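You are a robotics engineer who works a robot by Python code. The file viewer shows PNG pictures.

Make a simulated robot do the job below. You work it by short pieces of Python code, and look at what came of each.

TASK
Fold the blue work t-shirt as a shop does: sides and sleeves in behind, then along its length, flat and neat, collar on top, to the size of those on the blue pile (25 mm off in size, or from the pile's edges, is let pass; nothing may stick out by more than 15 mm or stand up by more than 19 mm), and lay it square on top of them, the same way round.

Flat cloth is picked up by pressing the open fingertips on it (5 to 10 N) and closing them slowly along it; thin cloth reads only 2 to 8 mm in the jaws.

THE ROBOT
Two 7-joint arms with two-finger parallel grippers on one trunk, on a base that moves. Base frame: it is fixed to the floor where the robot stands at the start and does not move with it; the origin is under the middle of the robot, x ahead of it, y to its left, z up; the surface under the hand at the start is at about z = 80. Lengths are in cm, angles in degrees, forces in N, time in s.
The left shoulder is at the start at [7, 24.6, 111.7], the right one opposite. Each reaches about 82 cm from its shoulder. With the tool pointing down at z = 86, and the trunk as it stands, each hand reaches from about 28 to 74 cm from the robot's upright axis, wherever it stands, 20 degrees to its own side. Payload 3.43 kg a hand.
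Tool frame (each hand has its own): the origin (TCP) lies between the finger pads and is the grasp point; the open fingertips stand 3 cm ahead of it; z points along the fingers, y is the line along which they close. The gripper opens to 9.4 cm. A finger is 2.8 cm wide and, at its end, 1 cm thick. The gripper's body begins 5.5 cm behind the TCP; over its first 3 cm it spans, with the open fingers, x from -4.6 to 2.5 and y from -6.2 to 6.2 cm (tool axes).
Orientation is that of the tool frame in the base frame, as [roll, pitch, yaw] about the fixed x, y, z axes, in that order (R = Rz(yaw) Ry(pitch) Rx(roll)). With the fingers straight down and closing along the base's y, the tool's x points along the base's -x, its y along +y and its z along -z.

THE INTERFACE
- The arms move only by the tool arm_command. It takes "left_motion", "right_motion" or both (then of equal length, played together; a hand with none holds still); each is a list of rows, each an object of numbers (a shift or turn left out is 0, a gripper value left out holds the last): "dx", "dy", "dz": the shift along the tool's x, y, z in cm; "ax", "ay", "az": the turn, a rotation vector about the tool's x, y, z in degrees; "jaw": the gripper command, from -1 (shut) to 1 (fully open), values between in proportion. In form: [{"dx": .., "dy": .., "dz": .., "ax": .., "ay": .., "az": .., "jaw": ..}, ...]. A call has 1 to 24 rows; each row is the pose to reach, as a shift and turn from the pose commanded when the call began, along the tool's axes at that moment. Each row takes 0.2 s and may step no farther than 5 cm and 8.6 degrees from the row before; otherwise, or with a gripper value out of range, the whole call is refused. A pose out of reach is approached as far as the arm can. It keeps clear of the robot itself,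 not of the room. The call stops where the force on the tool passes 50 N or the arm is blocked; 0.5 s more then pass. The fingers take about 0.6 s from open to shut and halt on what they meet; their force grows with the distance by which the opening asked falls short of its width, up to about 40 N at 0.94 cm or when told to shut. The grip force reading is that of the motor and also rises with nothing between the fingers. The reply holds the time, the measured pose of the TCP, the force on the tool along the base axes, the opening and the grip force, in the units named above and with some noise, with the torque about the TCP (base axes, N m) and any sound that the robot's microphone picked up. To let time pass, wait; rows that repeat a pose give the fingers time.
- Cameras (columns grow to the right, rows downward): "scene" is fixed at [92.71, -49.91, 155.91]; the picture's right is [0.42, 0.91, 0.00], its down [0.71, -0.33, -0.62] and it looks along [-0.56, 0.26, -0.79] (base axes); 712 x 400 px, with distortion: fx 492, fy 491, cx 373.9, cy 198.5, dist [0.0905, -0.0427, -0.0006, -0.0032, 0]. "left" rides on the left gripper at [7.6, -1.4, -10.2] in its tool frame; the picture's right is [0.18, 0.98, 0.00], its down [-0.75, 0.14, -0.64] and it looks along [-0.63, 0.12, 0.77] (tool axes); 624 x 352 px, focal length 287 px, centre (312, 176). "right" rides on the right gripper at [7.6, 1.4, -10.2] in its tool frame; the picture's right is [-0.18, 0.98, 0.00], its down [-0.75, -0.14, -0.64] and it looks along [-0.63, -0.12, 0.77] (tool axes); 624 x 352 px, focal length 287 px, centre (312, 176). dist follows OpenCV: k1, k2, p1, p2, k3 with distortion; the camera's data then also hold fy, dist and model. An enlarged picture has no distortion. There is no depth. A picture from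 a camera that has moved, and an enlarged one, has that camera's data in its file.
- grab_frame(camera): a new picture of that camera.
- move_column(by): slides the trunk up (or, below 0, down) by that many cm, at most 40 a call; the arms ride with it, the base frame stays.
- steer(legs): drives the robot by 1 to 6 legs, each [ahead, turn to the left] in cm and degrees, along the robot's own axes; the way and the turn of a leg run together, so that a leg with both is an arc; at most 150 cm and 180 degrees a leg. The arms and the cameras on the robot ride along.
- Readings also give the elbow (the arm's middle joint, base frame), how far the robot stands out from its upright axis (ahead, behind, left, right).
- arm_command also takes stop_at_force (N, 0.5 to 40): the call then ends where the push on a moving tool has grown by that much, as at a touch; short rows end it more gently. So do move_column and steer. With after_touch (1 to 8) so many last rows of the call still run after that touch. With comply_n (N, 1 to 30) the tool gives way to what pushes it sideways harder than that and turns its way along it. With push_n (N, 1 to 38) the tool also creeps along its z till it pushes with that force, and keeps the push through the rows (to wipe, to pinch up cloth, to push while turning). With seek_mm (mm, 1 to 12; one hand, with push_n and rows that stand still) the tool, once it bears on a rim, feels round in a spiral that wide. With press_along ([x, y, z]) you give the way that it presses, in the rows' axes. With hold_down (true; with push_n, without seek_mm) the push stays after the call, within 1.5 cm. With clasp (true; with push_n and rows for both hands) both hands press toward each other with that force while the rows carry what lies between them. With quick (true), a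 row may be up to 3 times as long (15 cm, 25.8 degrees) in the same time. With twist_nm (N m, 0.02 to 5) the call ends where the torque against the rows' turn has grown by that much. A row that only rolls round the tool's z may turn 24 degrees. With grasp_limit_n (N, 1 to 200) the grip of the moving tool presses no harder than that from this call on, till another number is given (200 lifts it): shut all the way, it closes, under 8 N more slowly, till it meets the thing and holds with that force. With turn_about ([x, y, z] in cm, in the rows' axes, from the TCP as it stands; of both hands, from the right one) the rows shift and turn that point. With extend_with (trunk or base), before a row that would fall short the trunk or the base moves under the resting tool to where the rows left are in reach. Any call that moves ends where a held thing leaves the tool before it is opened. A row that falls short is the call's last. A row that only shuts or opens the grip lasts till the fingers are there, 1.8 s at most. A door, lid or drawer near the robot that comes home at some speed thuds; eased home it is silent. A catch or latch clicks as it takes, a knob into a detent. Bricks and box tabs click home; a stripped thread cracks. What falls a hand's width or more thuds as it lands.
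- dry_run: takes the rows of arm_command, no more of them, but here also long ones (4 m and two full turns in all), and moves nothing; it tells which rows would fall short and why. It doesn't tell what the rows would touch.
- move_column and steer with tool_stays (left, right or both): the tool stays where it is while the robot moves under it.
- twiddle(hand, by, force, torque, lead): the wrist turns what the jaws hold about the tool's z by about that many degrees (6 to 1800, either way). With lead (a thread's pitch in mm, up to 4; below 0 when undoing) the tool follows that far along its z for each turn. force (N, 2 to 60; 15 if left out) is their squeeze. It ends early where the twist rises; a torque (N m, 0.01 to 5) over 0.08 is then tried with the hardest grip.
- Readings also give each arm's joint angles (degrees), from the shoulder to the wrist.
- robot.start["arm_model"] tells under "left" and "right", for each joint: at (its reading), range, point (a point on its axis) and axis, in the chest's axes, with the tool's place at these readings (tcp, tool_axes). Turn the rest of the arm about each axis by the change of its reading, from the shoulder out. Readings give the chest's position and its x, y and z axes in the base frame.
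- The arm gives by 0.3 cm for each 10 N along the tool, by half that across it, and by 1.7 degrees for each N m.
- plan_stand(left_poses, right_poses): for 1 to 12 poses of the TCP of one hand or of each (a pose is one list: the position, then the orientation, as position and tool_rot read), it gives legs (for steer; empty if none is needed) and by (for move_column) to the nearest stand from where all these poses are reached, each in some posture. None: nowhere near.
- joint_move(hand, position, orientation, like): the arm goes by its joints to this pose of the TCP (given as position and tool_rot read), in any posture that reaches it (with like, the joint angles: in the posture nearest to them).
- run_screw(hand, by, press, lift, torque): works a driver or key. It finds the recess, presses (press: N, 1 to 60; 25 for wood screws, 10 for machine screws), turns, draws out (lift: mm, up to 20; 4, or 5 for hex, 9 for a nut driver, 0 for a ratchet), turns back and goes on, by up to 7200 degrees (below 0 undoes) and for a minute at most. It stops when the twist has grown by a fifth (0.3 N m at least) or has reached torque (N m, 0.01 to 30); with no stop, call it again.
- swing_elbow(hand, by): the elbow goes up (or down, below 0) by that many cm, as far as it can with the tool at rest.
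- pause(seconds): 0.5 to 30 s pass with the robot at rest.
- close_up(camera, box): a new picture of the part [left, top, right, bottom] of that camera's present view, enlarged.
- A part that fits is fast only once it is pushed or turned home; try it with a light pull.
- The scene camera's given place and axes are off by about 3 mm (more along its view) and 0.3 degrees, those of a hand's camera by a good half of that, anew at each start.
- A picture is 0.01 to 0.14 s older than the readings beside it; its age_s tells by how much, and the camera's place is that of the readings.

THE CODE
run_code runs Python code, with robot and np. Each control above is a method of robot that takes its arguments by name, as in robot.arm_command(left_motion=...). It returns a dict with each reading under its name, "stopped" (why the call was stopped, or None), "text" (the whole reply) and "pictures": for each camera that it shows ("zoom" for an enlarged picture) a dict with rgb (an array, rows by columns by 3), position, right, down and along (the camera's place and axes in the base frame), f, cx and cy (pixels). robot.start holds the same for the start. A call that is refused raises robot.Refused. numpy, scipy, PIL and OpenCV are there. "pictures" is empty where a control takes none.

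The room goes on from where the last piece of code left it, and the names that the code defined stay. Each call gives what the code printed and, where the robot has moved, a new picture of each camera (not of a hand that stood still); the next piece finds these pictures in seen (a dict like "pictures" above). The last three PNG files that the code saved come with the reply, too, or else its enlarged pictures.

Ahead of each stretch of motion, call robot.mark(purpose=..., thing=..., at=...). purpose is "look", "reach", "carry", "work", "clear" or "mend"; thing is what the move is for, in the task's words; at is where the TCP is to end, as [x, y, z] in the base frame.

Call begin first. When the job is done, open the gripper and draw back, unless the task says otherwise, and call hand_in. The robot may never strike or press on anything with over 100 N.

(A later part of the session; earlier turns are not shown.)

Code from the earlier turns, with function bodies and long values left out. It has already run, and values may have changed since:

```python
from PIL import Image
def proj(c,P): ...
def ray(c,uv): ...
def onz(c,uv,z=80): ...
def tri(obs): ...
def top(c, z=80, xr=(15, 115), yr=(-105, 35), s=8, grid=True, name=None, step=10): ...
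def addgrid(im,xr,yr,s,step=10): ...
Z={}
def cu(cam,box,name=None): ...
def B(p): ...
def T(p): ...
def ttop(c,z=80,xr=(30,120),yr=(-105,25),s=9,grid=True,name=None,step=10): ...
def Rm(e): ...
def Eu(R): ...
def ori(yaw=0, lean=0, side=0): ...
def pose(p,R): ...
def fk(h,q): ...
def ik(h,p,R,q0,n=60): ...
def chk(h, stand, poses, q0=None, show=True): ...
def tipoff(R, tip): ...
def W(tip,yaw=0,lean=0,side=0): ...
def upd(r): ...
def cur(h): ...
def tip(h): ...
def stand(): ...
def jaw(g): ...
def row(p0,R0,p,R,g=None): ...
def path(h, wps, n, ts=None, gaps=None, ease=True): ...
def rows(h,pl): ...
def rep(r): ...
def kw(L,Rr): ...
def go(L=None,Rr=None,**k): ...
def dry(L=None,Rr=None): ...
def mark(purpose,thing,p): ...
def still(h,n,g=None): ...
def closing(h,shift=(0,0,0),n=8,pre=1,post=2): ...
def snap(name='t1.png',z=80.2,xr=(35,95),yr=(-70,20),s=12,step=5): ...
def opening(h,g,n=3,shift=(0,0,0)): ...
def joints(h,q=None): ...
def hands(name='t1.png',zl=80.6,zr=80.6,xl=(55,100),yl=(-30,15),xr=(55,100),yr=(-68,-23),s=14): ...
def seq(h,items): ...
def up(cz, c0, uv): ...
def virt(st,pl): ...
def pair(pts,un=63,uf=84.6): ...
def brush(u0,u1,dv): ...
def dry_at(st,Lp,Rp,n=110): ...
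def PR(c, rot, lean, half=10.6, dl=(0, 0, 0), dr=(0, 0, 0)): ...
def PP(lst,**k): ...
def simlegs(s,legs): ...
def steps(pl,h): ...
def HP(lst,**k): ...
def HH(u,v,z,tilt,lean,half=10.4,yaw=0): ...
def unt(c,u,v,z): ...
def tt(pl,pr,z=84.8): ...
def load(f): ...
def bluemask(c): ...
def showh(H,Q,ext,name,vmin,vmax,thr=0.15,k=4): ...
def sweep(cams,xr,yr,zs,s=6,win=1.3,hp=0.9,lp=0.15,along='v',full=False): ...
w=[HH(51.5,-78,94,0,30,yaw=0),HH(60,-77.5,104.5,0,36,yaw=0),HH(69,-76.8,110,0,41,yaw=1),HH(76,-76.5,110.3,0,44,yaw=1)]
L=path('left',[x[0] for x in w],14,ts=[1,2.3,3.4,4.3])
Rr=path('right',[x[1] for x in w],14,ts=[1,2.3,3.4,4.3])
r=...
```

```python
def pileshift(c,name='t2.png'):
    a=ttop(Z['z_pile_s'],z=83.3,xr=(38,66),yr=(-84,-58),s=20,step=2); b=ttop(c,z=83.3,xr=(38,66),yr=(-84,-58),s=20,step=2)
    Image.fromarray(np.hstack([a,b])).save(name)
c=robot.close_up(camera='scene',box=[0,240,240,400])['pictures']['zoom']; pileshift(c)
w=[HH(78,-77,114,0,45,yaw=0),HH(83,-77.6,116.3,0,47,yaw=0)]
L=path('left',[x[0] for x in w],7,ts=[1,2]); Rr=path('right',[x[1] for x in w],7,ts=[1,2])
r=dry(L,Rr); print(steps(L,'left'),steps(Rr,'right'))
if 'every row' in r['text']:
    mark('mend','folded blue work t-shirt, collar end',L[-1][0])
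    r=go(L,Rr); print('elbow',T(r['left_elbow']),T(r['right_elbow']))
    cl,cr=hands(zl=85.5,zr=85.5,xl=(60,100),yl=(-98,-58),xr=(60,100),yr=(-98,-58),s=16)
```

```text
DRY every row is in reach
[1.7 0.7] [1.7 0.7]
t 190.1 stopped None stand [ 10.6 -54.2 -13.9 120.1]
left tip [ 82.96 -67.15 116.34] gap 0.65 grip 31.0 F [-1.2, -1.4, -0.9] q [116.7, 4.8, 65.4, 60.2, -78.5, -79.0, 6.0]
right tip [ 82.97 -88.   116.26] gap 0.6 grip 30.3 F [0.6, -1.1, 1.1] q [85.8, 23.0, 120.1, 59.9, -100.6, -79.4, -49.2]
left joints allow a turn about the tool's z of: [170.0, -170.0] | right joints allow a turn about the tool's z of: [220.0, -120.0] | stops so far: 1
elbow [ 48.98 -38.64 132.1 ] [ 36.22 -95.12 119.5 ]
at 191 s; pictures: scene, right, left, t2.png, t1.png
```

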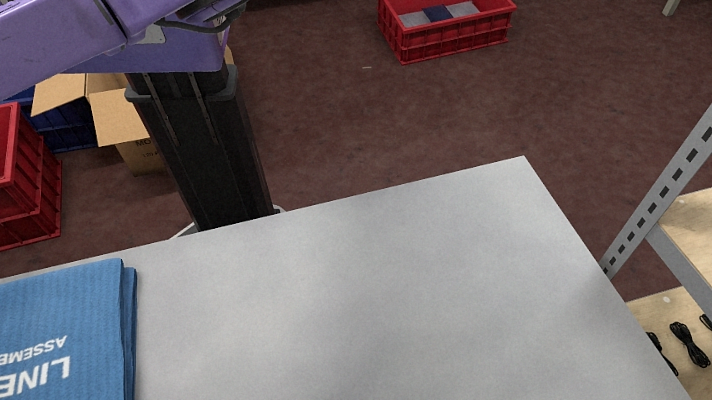

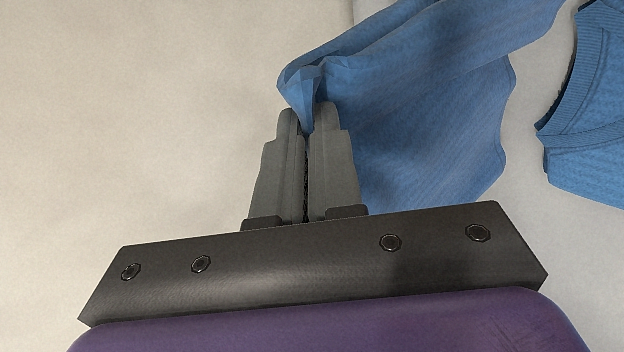

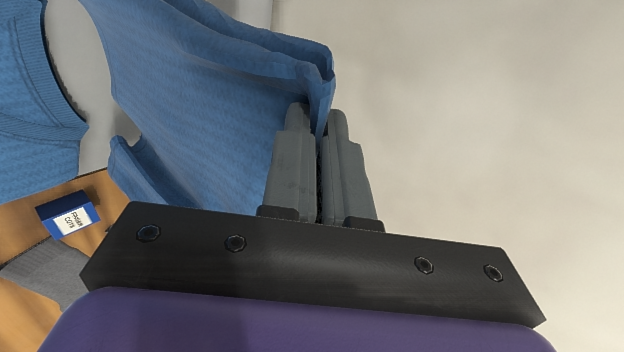

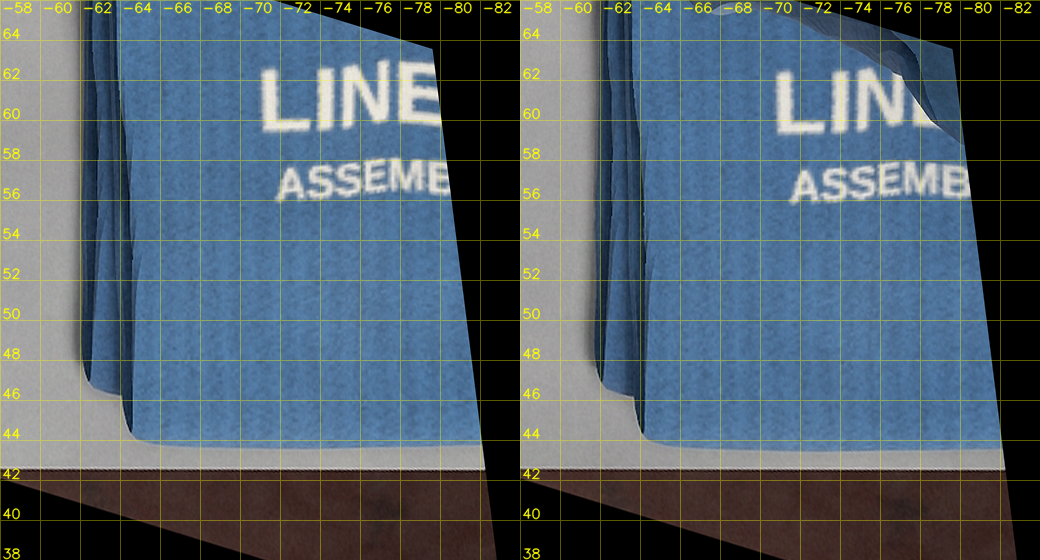

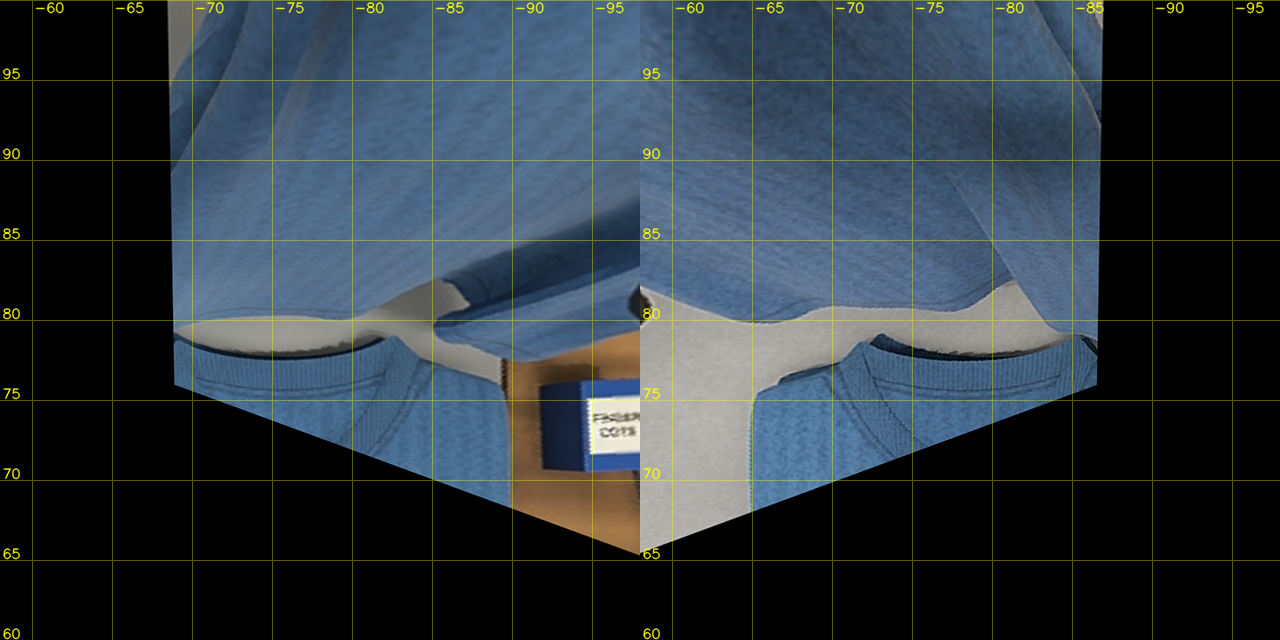

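```python
w=[HH(83,-83.5,115,0,50),HH(82,-85.3,112.3,0,50),HH(79.3,-85,111.9,0,48),HH(77.3,-81.5,111.8,0,46),HH(76,-77.5,111.3,0,45),HH(74.5,-76.3,110,0,44)]
ts=[1.3,2.2,3.1,4.4,5.7,6.5]
L=path('left',[x[0] for x in w],18,ts=ts); Rr=path('right',[x[1] for x in w],18,ts=ts)
r=dry(L,Rr); print(steps(L,'left'),steps(Rr,'right'))
if 'every row' in r['text']:
    mark('mend','folded blue work t-shirt, right edge',L[-1][0])
    r=go(L,Rr); print('elbow',T(r['left_elbow']),T(r['right_elbow']))
    cl,cr=hands(zl=83.5,zr=83.5,xl=(60,100),yl=(-98,-58),xr=(60,100),yr=(-98,-58),s=16)
    zr=cu('right',[250,0,560,210],'z1'); zl=cu('left',[80,0,390,215],'z2')
```

```text
DRY every row is in reach
[1.8 0.9] [1.8 0.9]
t 196.3 stopped None stand [ 10.6 -54.3 -13.9 119.9]
left tip [ 74.49 -65.97 110.03] gap 0.65 grip 30.5 F [-0.7, -1.9, -1.0] q [120.9, 11.5, 61.9, 86.0, -80.1, -81.6, 24.7]
right tip [ 74.52 -86.71 110.02] gap 0.6 grip 30.4 F [1.3, -1.4, 1.3] q [76.6, 39.3, 117.4, 89.9, -100.4, -83.5, -32.9]
left joints allow a turn about the tool's z of: [190.0, -150.0] | right joints allow a turn about the tool's z of: [210.0, -140.0] | stops so far: 1
elbow [ 48.78 -35.03 133.6 ] [  30.62 -101.35  115.7 ]
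at 197 s; pictures: scene, right, left, t1.png, z1.png, z2.png
```

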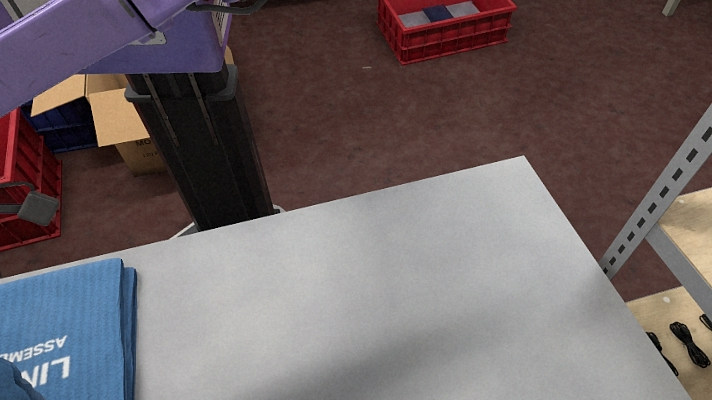

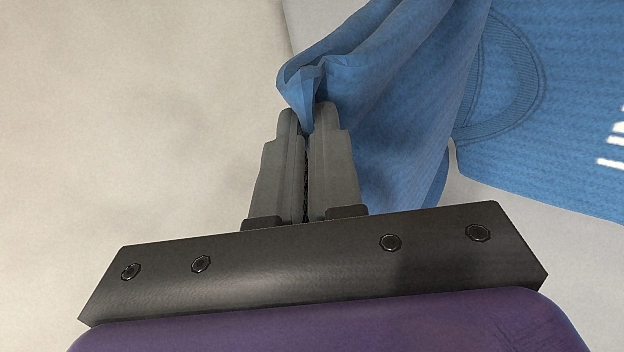

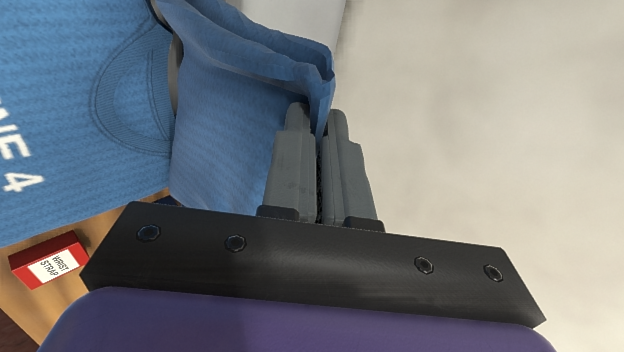

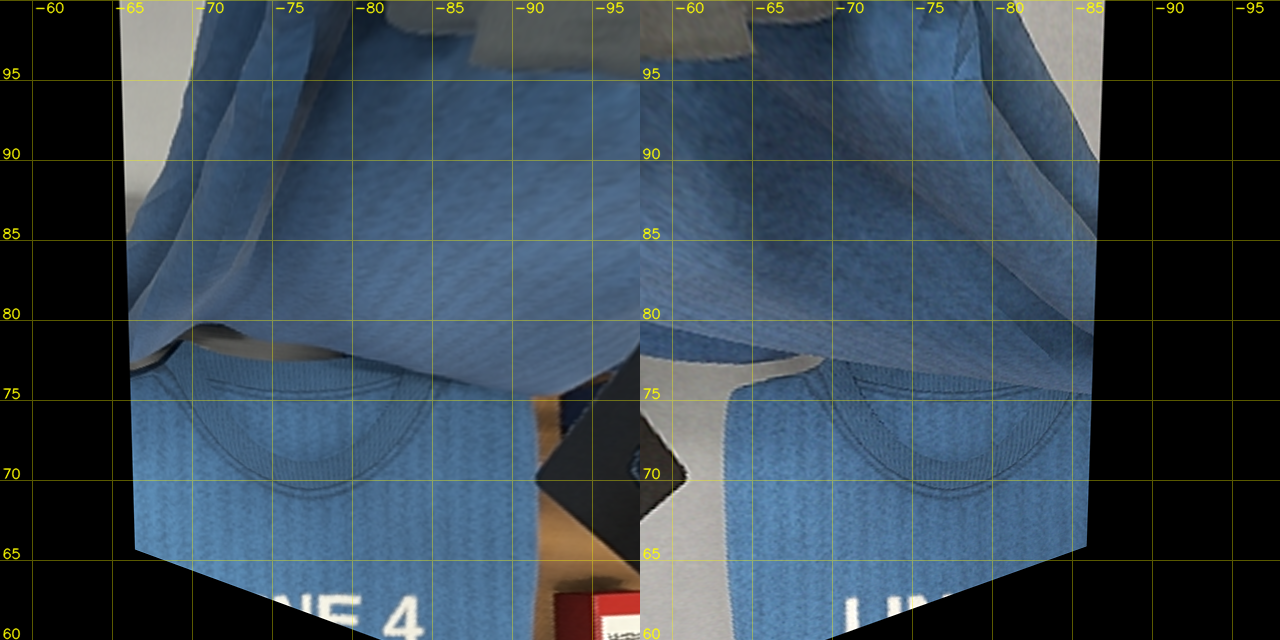

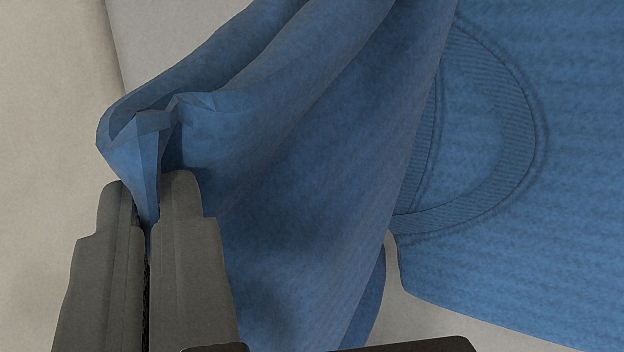

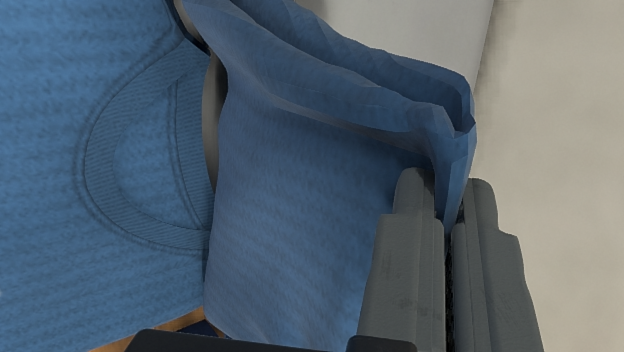

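```python
w=[HH(68,-76.6,105,0,40),HH(60,-77,98,0,35),HH(52.5,-77.3,91,0,30)]
L=path('left',[x[0] for x in w],12,ts=[1,2.2,3.4]); Rr=path('right',[x[1] for x in w],12,ts=[1,2.2,3.4])
r=dry(L,Rr); print(steps(L,'left'),steps(Rr,'right'))
if 'every row' in r['text']:
    mark('carry','folded blue work t-shirt',L[-1][0])
    r=go(L,Rr); print('elbow',T(r['left_elbow']),T(r['right_elbow']))
    cl,cr=hands(zl=85.5,zr=85.5,xl=(44,90),yl=(-98,-58),xr=(44,90),yr=(-98,-58),s=16)
    zr=cu('right',[70,0,350,230],'z1'); zl=cu('left',[280,0,560,230],'z2')
```

```text
DRY every row is in reach
[3.  1.4] [3.  1.4]
t 200.6 stopped None stand [ 10.6 -54.3 -13.9 119.9]
left tip [ 52.48 -66.91  91.1 ] gap 0.65 grip 30.7 F [-0.1, -2.0, -0.6] q [114.1, 0.0, 56.4, 110.9, -83.0, -79.3, 60.5]
right tip [ 52.41 -87.77  91.13] gap 0.6 grip 31.2 F [1.5, -0.4, 0.8] q [55.9, 71.5, 107.9, 128.7, -107.8, -75.5, -20.7]
left joints allow a turn about the tool's z of: [230.0, -110.0] | right joints allow a turn about the tool's z of: [190.0, -150.0] | stops so far: 1
elbow [ 48.98 -40.86 130.2 ] [  15.09 -108.05  114.  ]
at 201 s; pictures: scene, right, left, t1.png, z1.png, z2.png
```

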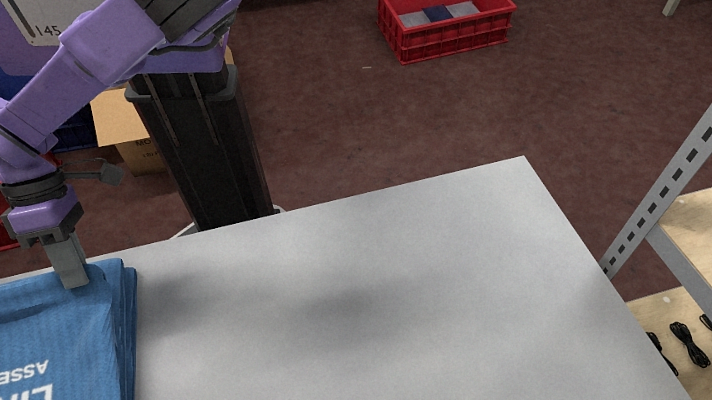

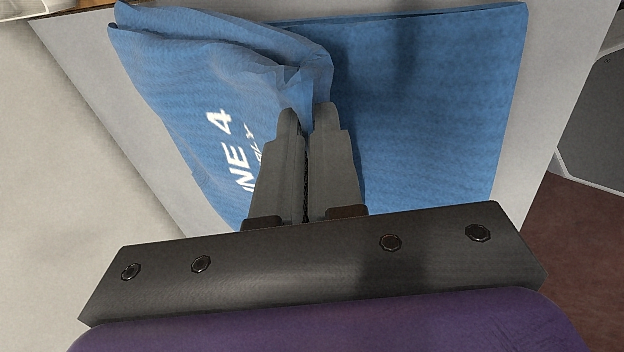

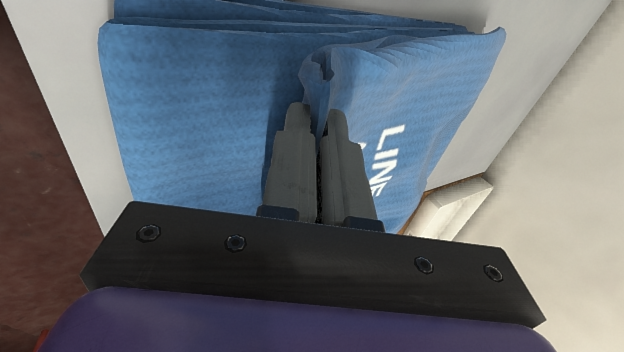

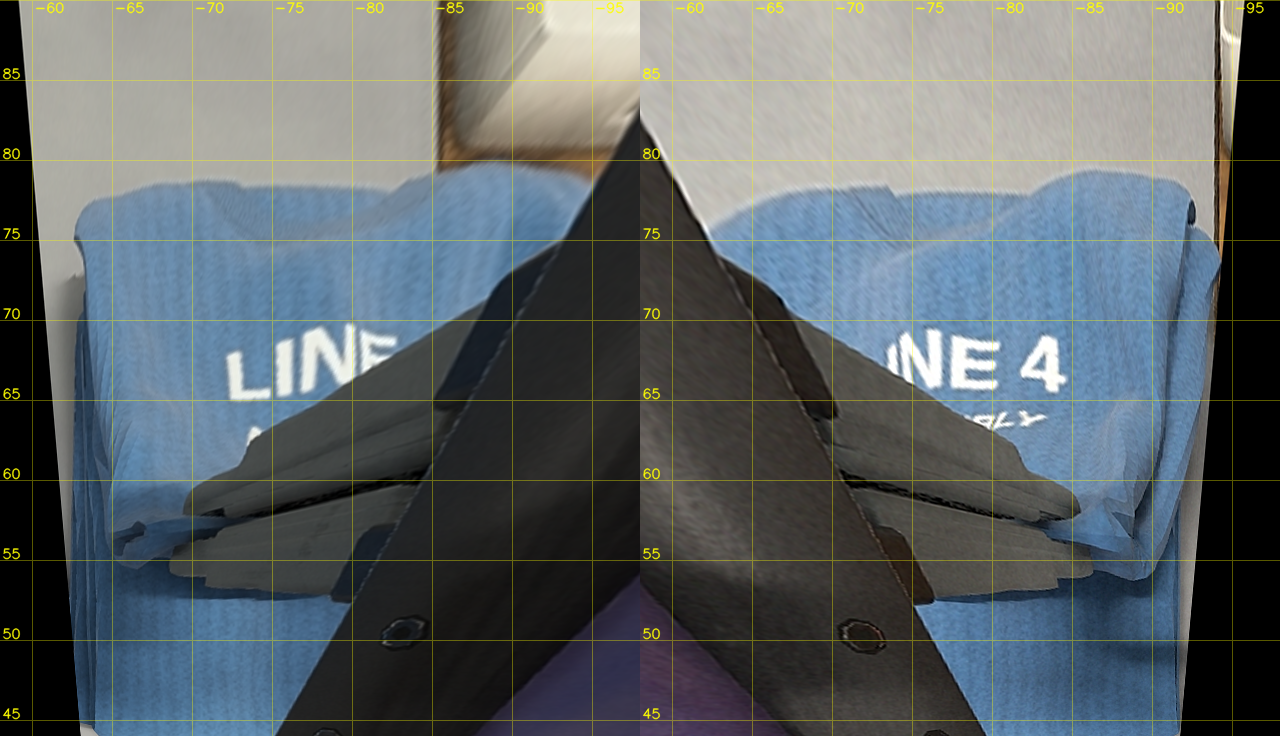

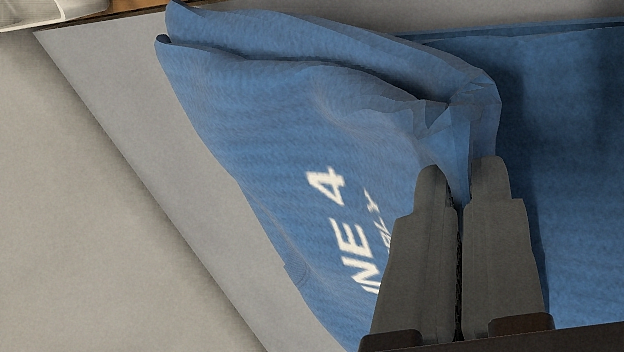

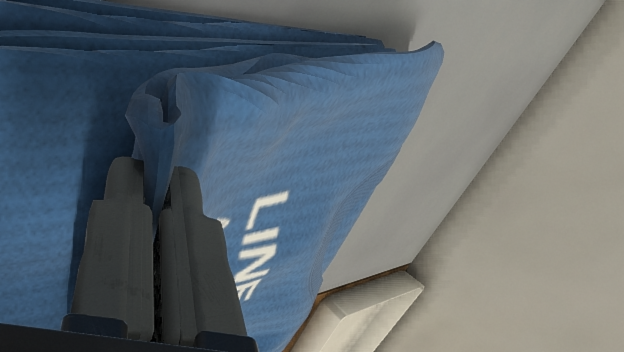

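```python
w=[HH(48.8,-77.1,88,0,28,yaw=0.7),HH(46,-77,86.2,0,26,yaw=1)]
L=path('left',[x[0] for x in w],7,ts=[1,1.8]); Rr=path('right',[x[1] for x in w],7,ts=[1,1.8])
r=dry(L,Rr); print(steps(L,'left'),steps(Rr,'right'))
if 'every row' in r['text']:
    mark('carry','folded blue work t-shirt',L[-1][0])
    r=go(L,Rr); print('elbow',T(r['left_elbow']),T(r['right_elbow']))
    cl,cr=hands(zl=85.5,zr=85.5,xl=(38,84),yl=(-98,-58),xr=(38,84),yr=(-98,-58),s=16)
    zr=cu('right',[10,20,250,245],'z1'); zl=cu('left',[380,20,624,245],'z2')
```

```text
DRY every row is in reach
[1.4 0.7] [1.3 0.7]
t 203.3 stopped None stand [ 10.6 -54.2 -13.9 119.9]
left tip [ 45.83 -66.59  86.19] gap 0.65 grip 30.8 F [0.3, -1.6, 0.3] q [109.4, -7.0, 54.9, 112.7, -83.8, -78.6, 70.9]
right tip [ 46.26 -87.38  86.17] gap 0.6 grip 30.9 F [2.0, 0.0, 1.8] q [47.5, 77.8, 104.8, 134.8, -116.9, -70.1, -19.2]
left joints allow a turn about the tool's z of: [240.0, -100.0] | right joints allow a turn about the tool's z of: [190.0, -150.0] | stops so far: 1
elbow [ 48.46 -44.36 127.8 ] [  11.71 -108.42  114.5 ]
at 205 s; pictures: scene, right, left, t1.png, z1.png, z2.png
```

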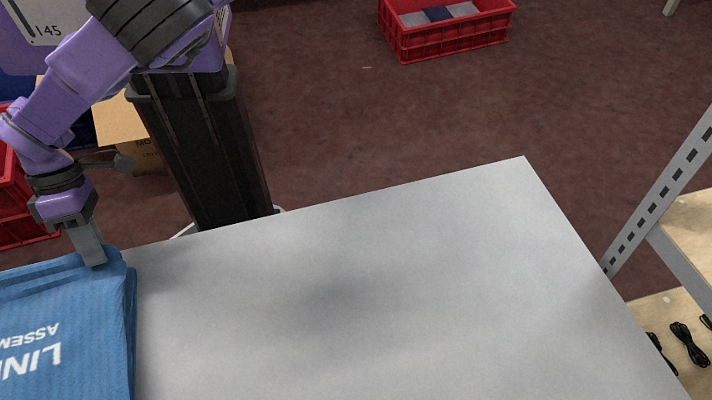

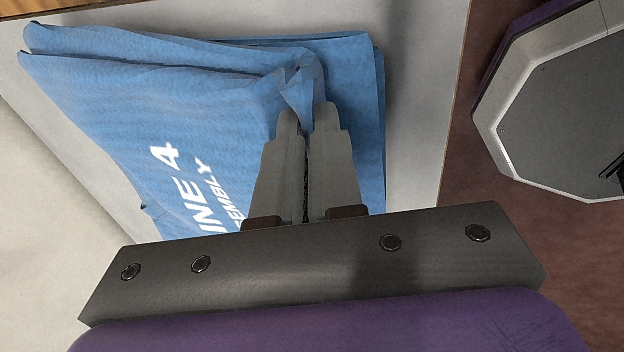

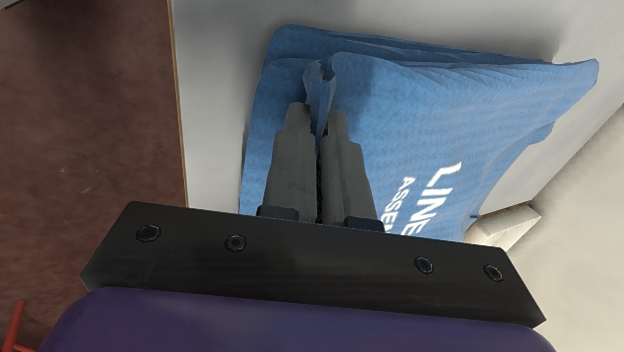

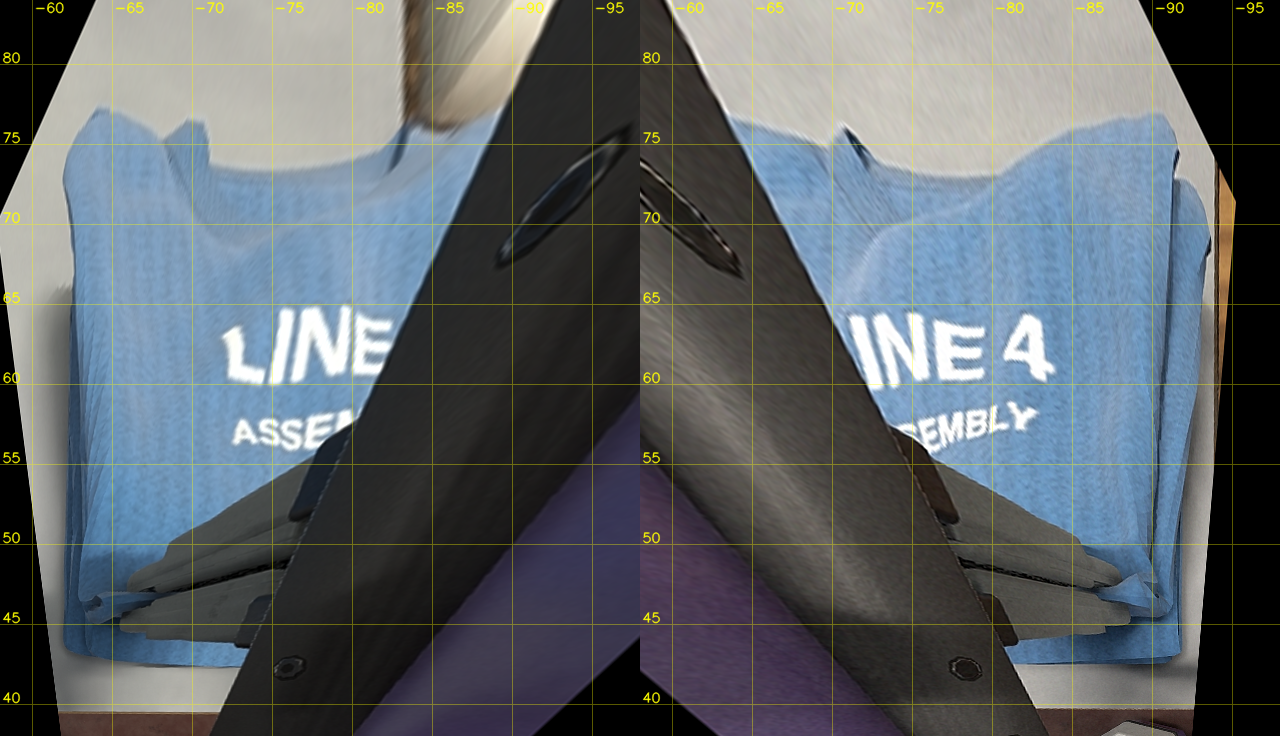

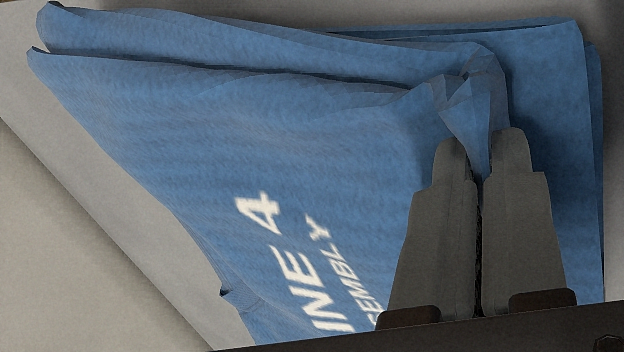

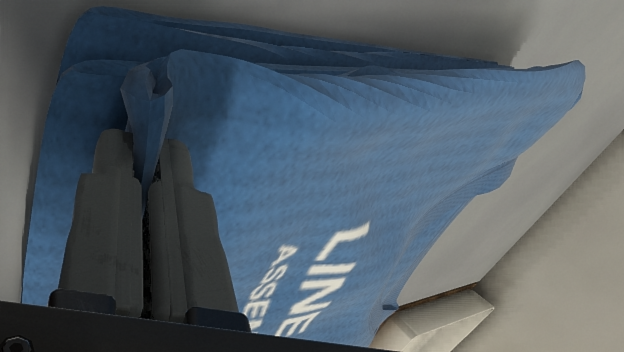

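```python
a=ttop(cl,z=83.0,xr=(38,84),yr=(-80,-58),s=16,step=2); b=ttop(cr,z=83.0,xr=(38,84),yr=(-98,-76),s=16,step=2)
zs=robot.close_up(camera='scene',box=[0,230,240,400])['pictures']['zoom']
c_=ttop(zs,z=80.4,xr=(38,84),yr=(-80,-58),s=16,step=2); d_=ttop(Z['z_pile_s'],z=80.4,xr=(38,84),yr=(-80,-58),s=16,step=2)
Image.fromarray(np.hstack([a,b,c_,d_])).save('t1.png')
def tt(pl,pr,z=85.5):
    p,e=tri([(cl,unt(cl,*pl,z)),(cr,unt(cr,*pr,z))]); return np.round(T(p),1),np.round(e,0).tolist()
print('N top left',tt((64.8,-77.4),(64.5,-73.3)))
print('E top left',tt((64.2,-80.6),(63.8,-76.6)))
print('E bottom left',tt((60.7,-80.2),(60.3,-76.8)))
print('left neck point',tt((76.4,-70.6),(76.2,-70.7)))
Image.fromarray(zs['rgb']).save('z1.png')
```

```text
N top left (array([ 62. , -75.5,  86.7]), [[-0.0, -0.0], [-0.0, 0.0]])
E top left (array([ 61.5, -78.4,  86.7]), [[-1.0, -0.0], [-1.0, 0.0]])
E bottom left (array([ 58.6, -78.3,  86.5]), [[-1.0, -0.0], [-1.0, 0.0]])
left neck point (array([ 76.4, -70.6,  85.5]), [[-0.0, -0.0], [-0.0, 0.0]])
at 206 s; pictures: t1.png, z1.png
```

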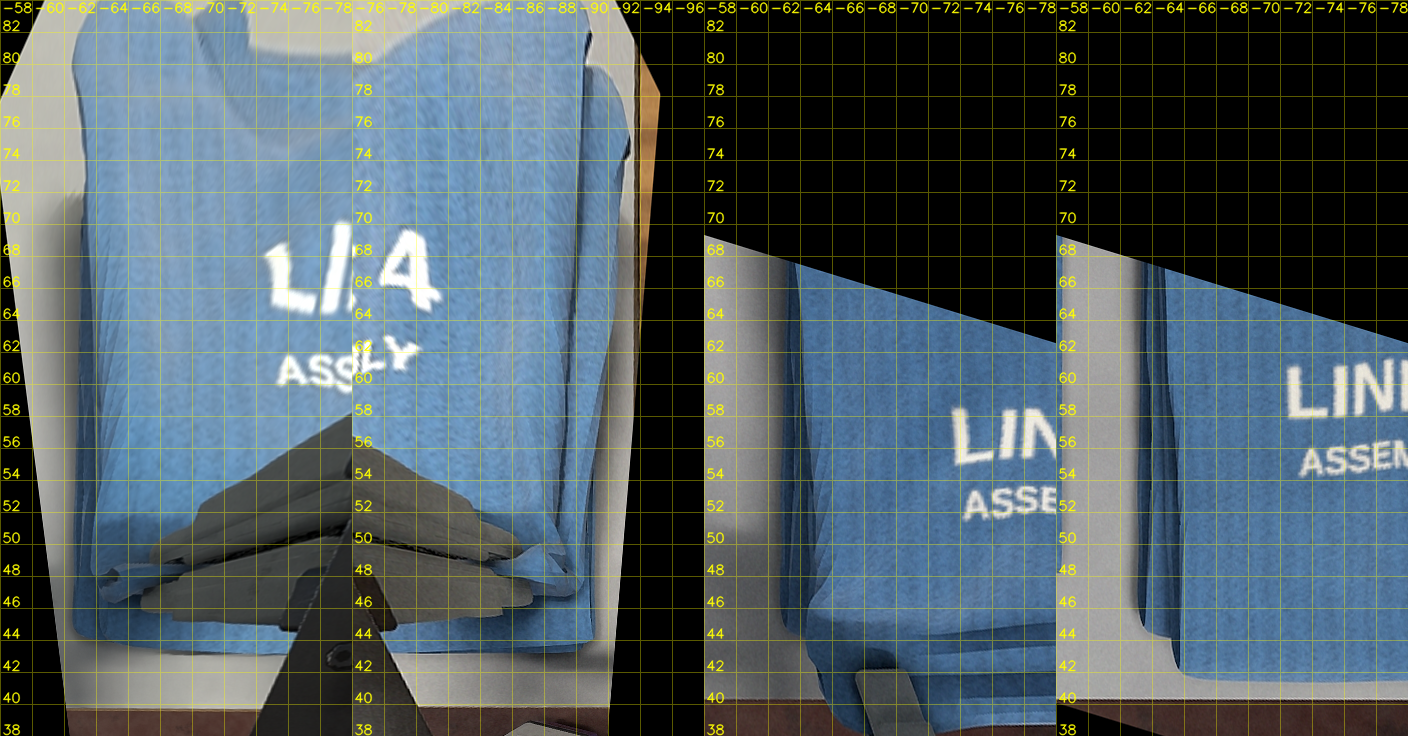

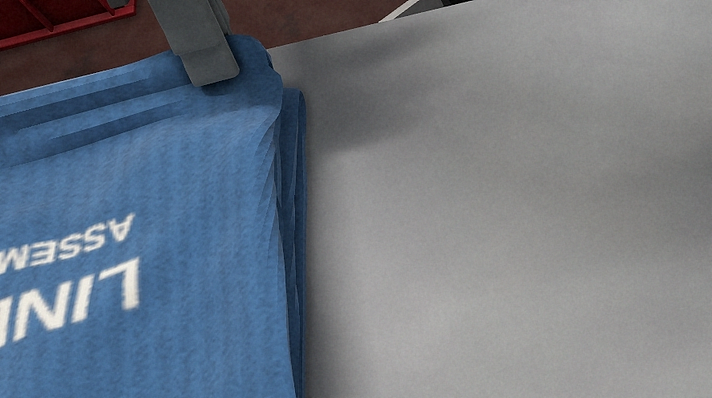

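```python
w=[HH(54,-77,93.5,0,31),HH(63,-77.2,103.5,0,38),HH(72,-78,112,0,43),HH(79,-80.5,116,0,47),HH(83,-83.5,115.3,0,50)]
ts=[1.2,2.6,3.9,4.9,5.7]
L=path('left',[x[0] for x in w],17,ts=ts); Rr=path('right',[x[1] for x in w],17,ts=ts)
r=dry(L,Rr); print(steps(L,'left'),steps(Rr,'right'))
if 'every row' in r['text']:
    mark('mend','folded blue work t-shirt, lower half',L[-1][0])
    r=go(L,Rr)
    w=[HH(82,-85.3,112.3,0,50),HH(79.3,-85,111.9,0,48),HH(77.3,-81.5,111.8,0,46),HH(76,-77.5,111.4,0,45),HH(75.3,-74.4,111,0,44.5),HH(74.9,-74.6,110.6,0,44.3),HH(74.5,-77.3,110,0,44)]
    ts=[1.2,2.1,3.4,4.7,5.8,6.3,7.5]
    L=path('left',[x[0] for x in w],19,ts=ts); Rr=path('right',[x[1] for x in w],19,ts=ts)
    r=dry(L,Rr); print(steps(L,'left'),steps(Rr,'right'))
    if 'every row' in r['text']:
        mark('mend','folded blue work t-shirt, lower half',L[-1][0])
        r=go(L,Rr)
    cl,cr=hands(zl=83.5,zr=83.5,xl=(60,100),yl=(-98,-58),xr=(60,100),yr=(-98,-58),s=16)
    zr=cu('right',[250,0,560,210],'z1'); zl=cu('left',[80,0,390,215],'z2')
```

```text
DRY every row is in reach
[3.9 2. ] [3.9 2. ]
t 210.5 stopped None stand [ 10.6 -54.2 -13.9 120. ]
left tip [ 82.89 -73.13 115.37] gap 0.65 grip 30.5 F [-1.3, -1.9, -1.3] q [111.4, -8.5, 65.8, 43.6, -80.1, -78.9, 4.4]
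right tip [ 82.88 -94.13 115.28] gap 0.6 grip 30.7 F [0.6, -1.6, 2.0] q [83.8, 28.7, 121.2, 59.1, -99.9, -72.9, -57.6]
left joints allow a turn about the tool's z of: [170.0, -170.0] | right joints allow a turn about the tool's z of: [230.0, -110.0] | stops so far: 1
DRY every row is in reach
[1.6 0.9] [1.6 0.9]
t 215.2 stopped None stand [ 10.6 -54.2 -13.9 119.9]
left tip [ 74.59 -66.88 109.94] gap 0.65 grip 30.2 F [-0.7, -1.5, -1.0] q [120.3, 9.9, 62.2, 84.1, -79.8, -81.5, 24.2]
right tip [ 74.59 -87.67 109.96] gap 0.6 grip 30.6 F [1.3, -0.2, 1.4] q [76.2, 39.9, 118.2, 89.1, -99.9, -83.2, -34.7]
left joints allow a turn about the tool's z of: [190.0, -150.0] | right joints allow a turn about the tool's z of: [210.0, -130.0] | stops so far: 1
at 215 s; pictures: scene, right, left, t1.png, z1.png, z2.png
```

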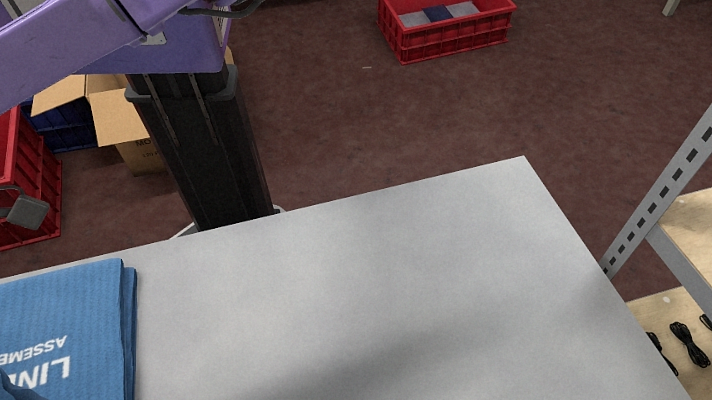

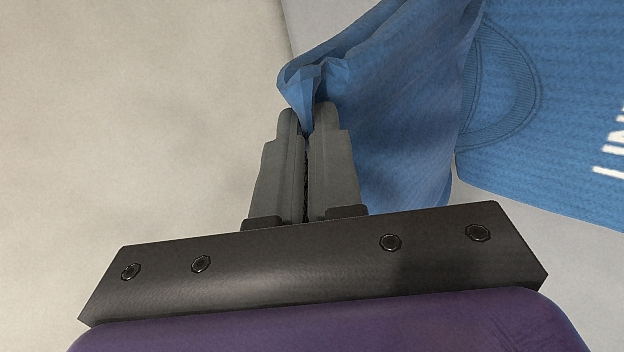

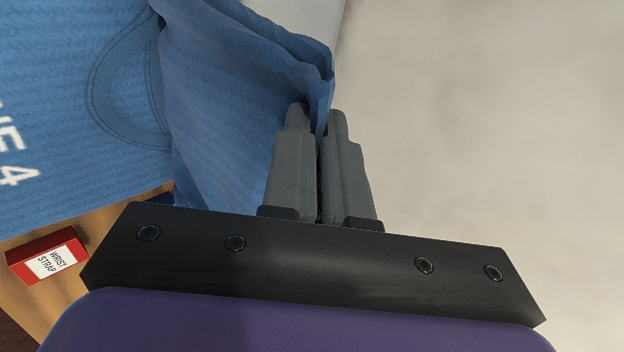

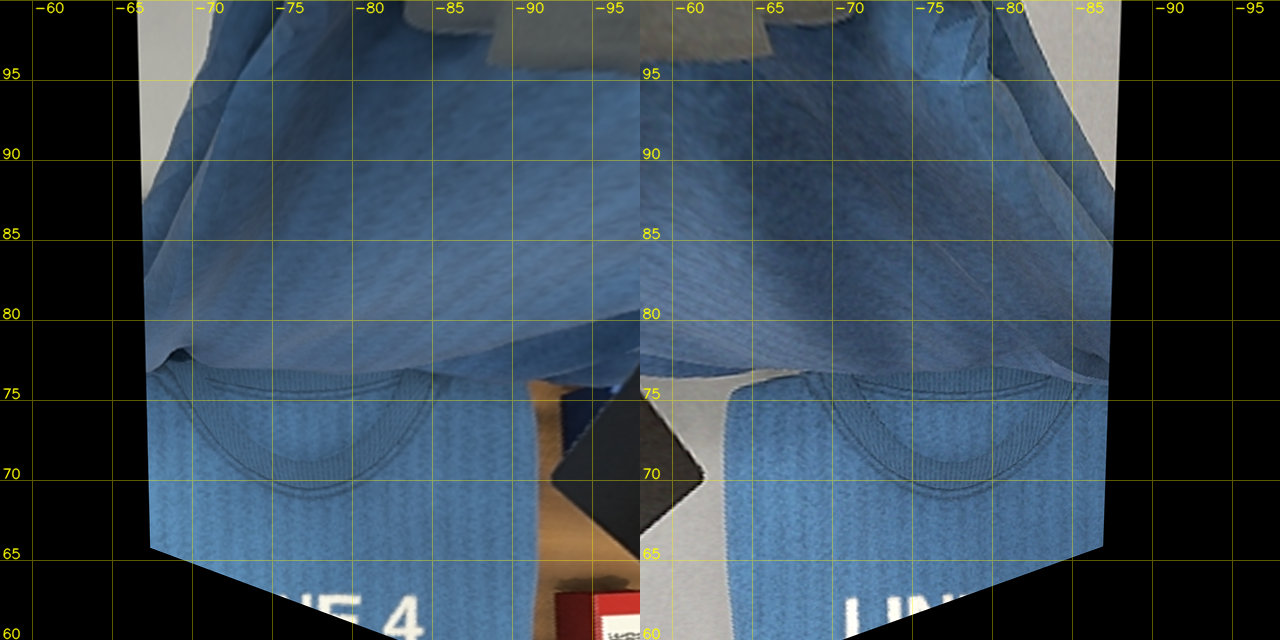

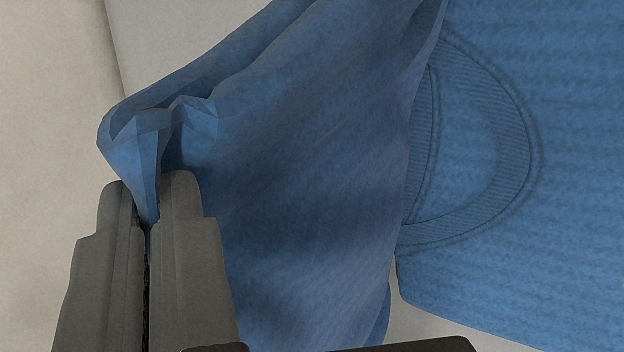

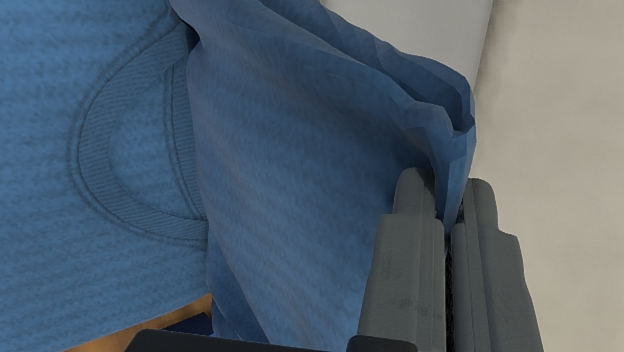

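```python
w=[HH(68,-77.2,105,0,40),HH(60,-77.2,98,0,35),HH(52.5,-77.2,91,0,30),HH(48.8,-77.2,87.8,0,28)]
ts=[1,2.2,3.4,4.1]
L=path('left',[x[0] for x in w],15,ts=ts); Rr=path('right',[x[1] for x in w],15,ts=ts)
r=dry(L,Rr); print(steps(L,'left'),steps(Rr,'right'))
if 'every row' in r['text']:
    mark('carry','folded blue work t-shirt',L[-1][0])
    r=go(L,Rr)
    cl,cr=hands(zl=85.5,zr=85.5,xl=(38,84),yl=(-98,-58),xr=(38,84),yr=(-98,-58),s=16)
    zr=cu('right',[20,0,300,245],'z1'); zl=cu('left',[330,10,610,245],'z2')
```

```text
DRY every row is in reach
[2.8 1.4] [2.8 1.4]
t 219.0 stopped None stand [ 10.6 -54.3 -13.9 120. ]
left tip [ 48.81 -66.86  87.81] gap 0.65 grip 30.5 F [0.1, -1.6, -0.3] q [110.3, -4.1, 55.2, 111.9, -85.2, -79.6, 67.1]
right tip [ 48.72 -87.71  87.89] gap 0.6 grip 30.9 F [2.0, -0.7, 1.2] q [49.7, 75.6, 106.6, 132.6, -114.4, -71.6, -19.2]
left joints allow a turn about the tool's z of: [240.0, -100.0] | right joints allow a turn about the tool's z of: [190.0, -150.0] | stops so far: 1
at 219 s; pictures: scene, right, left, t1.png, z1.png, z2.png
```

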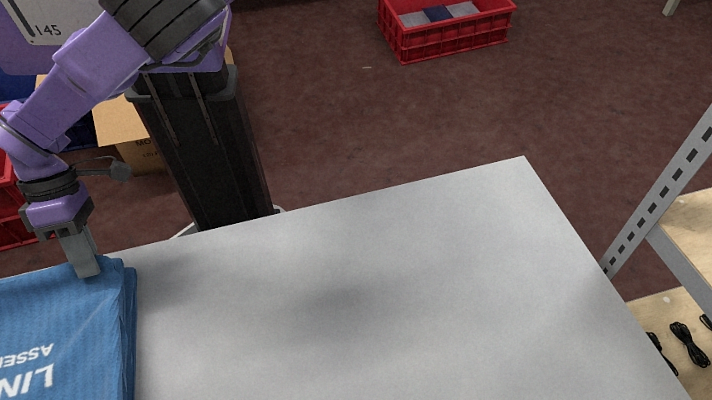

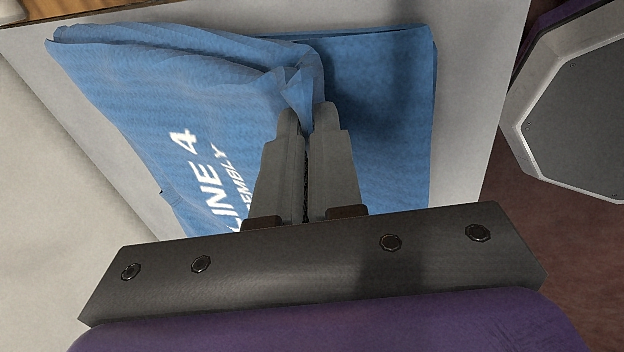

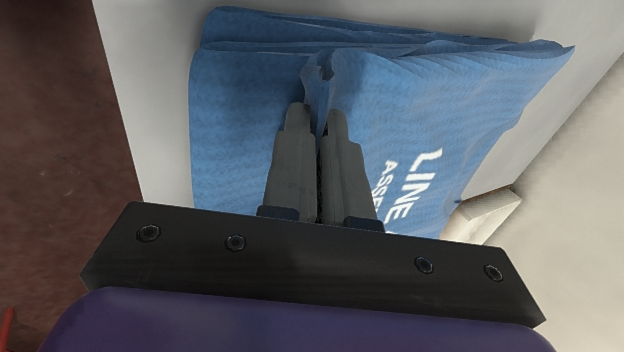

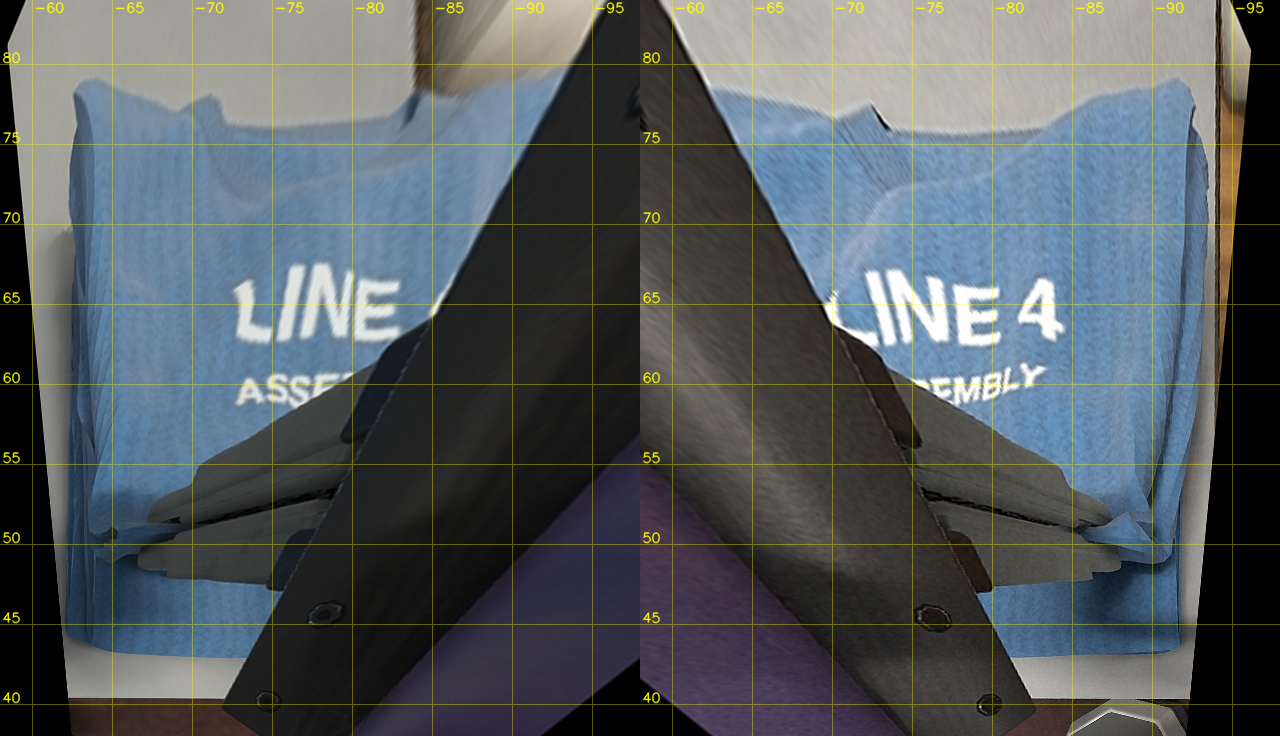

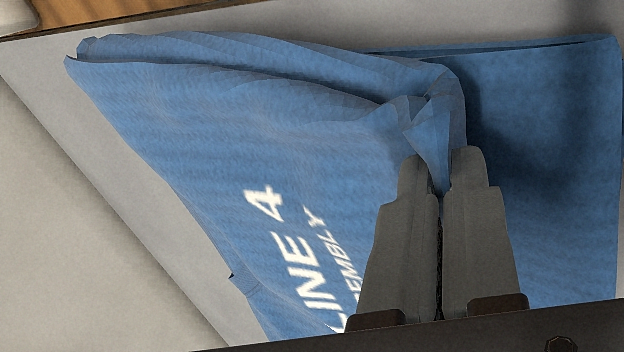

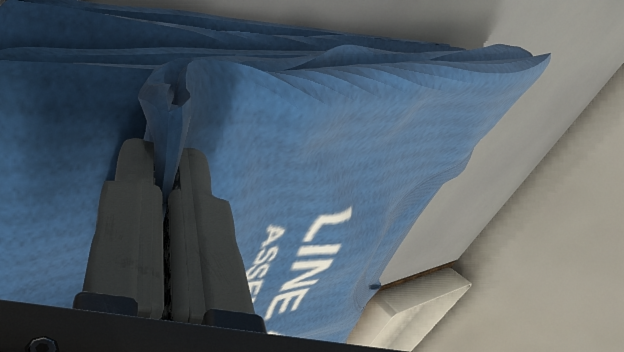

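```python
it=[(47.9,-77.2,86.8,27,0,10.4),(47.1,-77.2,86.0,26,0,10.4),(46.8,-77.2,85.6,26,0,10.4),(46.7,-77.2,85.6,26,1.8,10.4),(46.3,-77.2,85.6,25,3.2,10.4),
    (45.3,-77.2,85.5,22,3.4,10.4),(44.1,-77.2,85.5,18,3.4,10.4),(42.9,-77.2,85.5,14,3.4,10.4),(41.8,-77.2,85.5,11,3.4,10.4),(41.0,-77.2,85.6,9,3.4,10.4),
    (40.8,-77.2,87.5,8,3.4,10.4),(41.6,-77.2,90.8,7,4.2,10.5),(43.6,-77.2,94.5,6,5.5,10.8),(46.4,-77.2,98,5,7,11.2),(49.6,-77.2,101,4,8.4,11.7),(53,-77.2,103.6,3,9.4,12.2),(56,-77.2,105.6,2,9.4,12.7),(58.5,-77.2,107,1,9.4,13),(60,-77.2,107.6,0,9.4,13.2)]
L=[];Rr=[]
for u,v,z,ln,g,hf in it:
    a,b=HH(u,v,z,0,ln,half=hf); L.append(a+(g,)); Rr.append(b+(g,))
r=dry(L,Rr); print(steps(L,'left'),steps(Rr,'right'))
if 'every row' in r['text']:
    mark('clear','folded blue work t-shirt',L[-1][0])
    r=go(L,Rr); print('elbow',T(r['left_elbow']),T(r['right_elbow']))
    cl,cr=hands(zl=85.3,zr=85.3,xl=(38,84),yl=(-98,-58),xr=(38,84),yr=(-98,-58),s=16)
```

```text
DRY every row is in reach
[4.5 4. ] [4.5 4. ]
t 228.5 stopped None stand [ 10.5 -54.3 -13.9 120. ]
left tip [ 60.06 -63.96 107.53] gap 9.41 grip 0.1 F [-0.4, -0.1, -0.2] q [114.9, 18.6, 74.5, 86.0, -33.4, -102.7, 18.9]
right tip [ 59.97 -90.36 107.64] gap 9.36 grip 0.0 F [-0.2, 0.4, 0.0] q [87.9, 42.0, 108.7, 83.6, -42.4, -136.1, -12.1]
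left joints allow a turn about the tool's z of: [230.0, -200.0] | right joints allow a turn about the tool's z of: [260.0, -180.0] | stops so far: 1
elbow [ 50.06 -31.92 131.2 ] [  30.04 -102.24  120.1 ]
at 228 s; pictures: scene, right, left, t1.png
```

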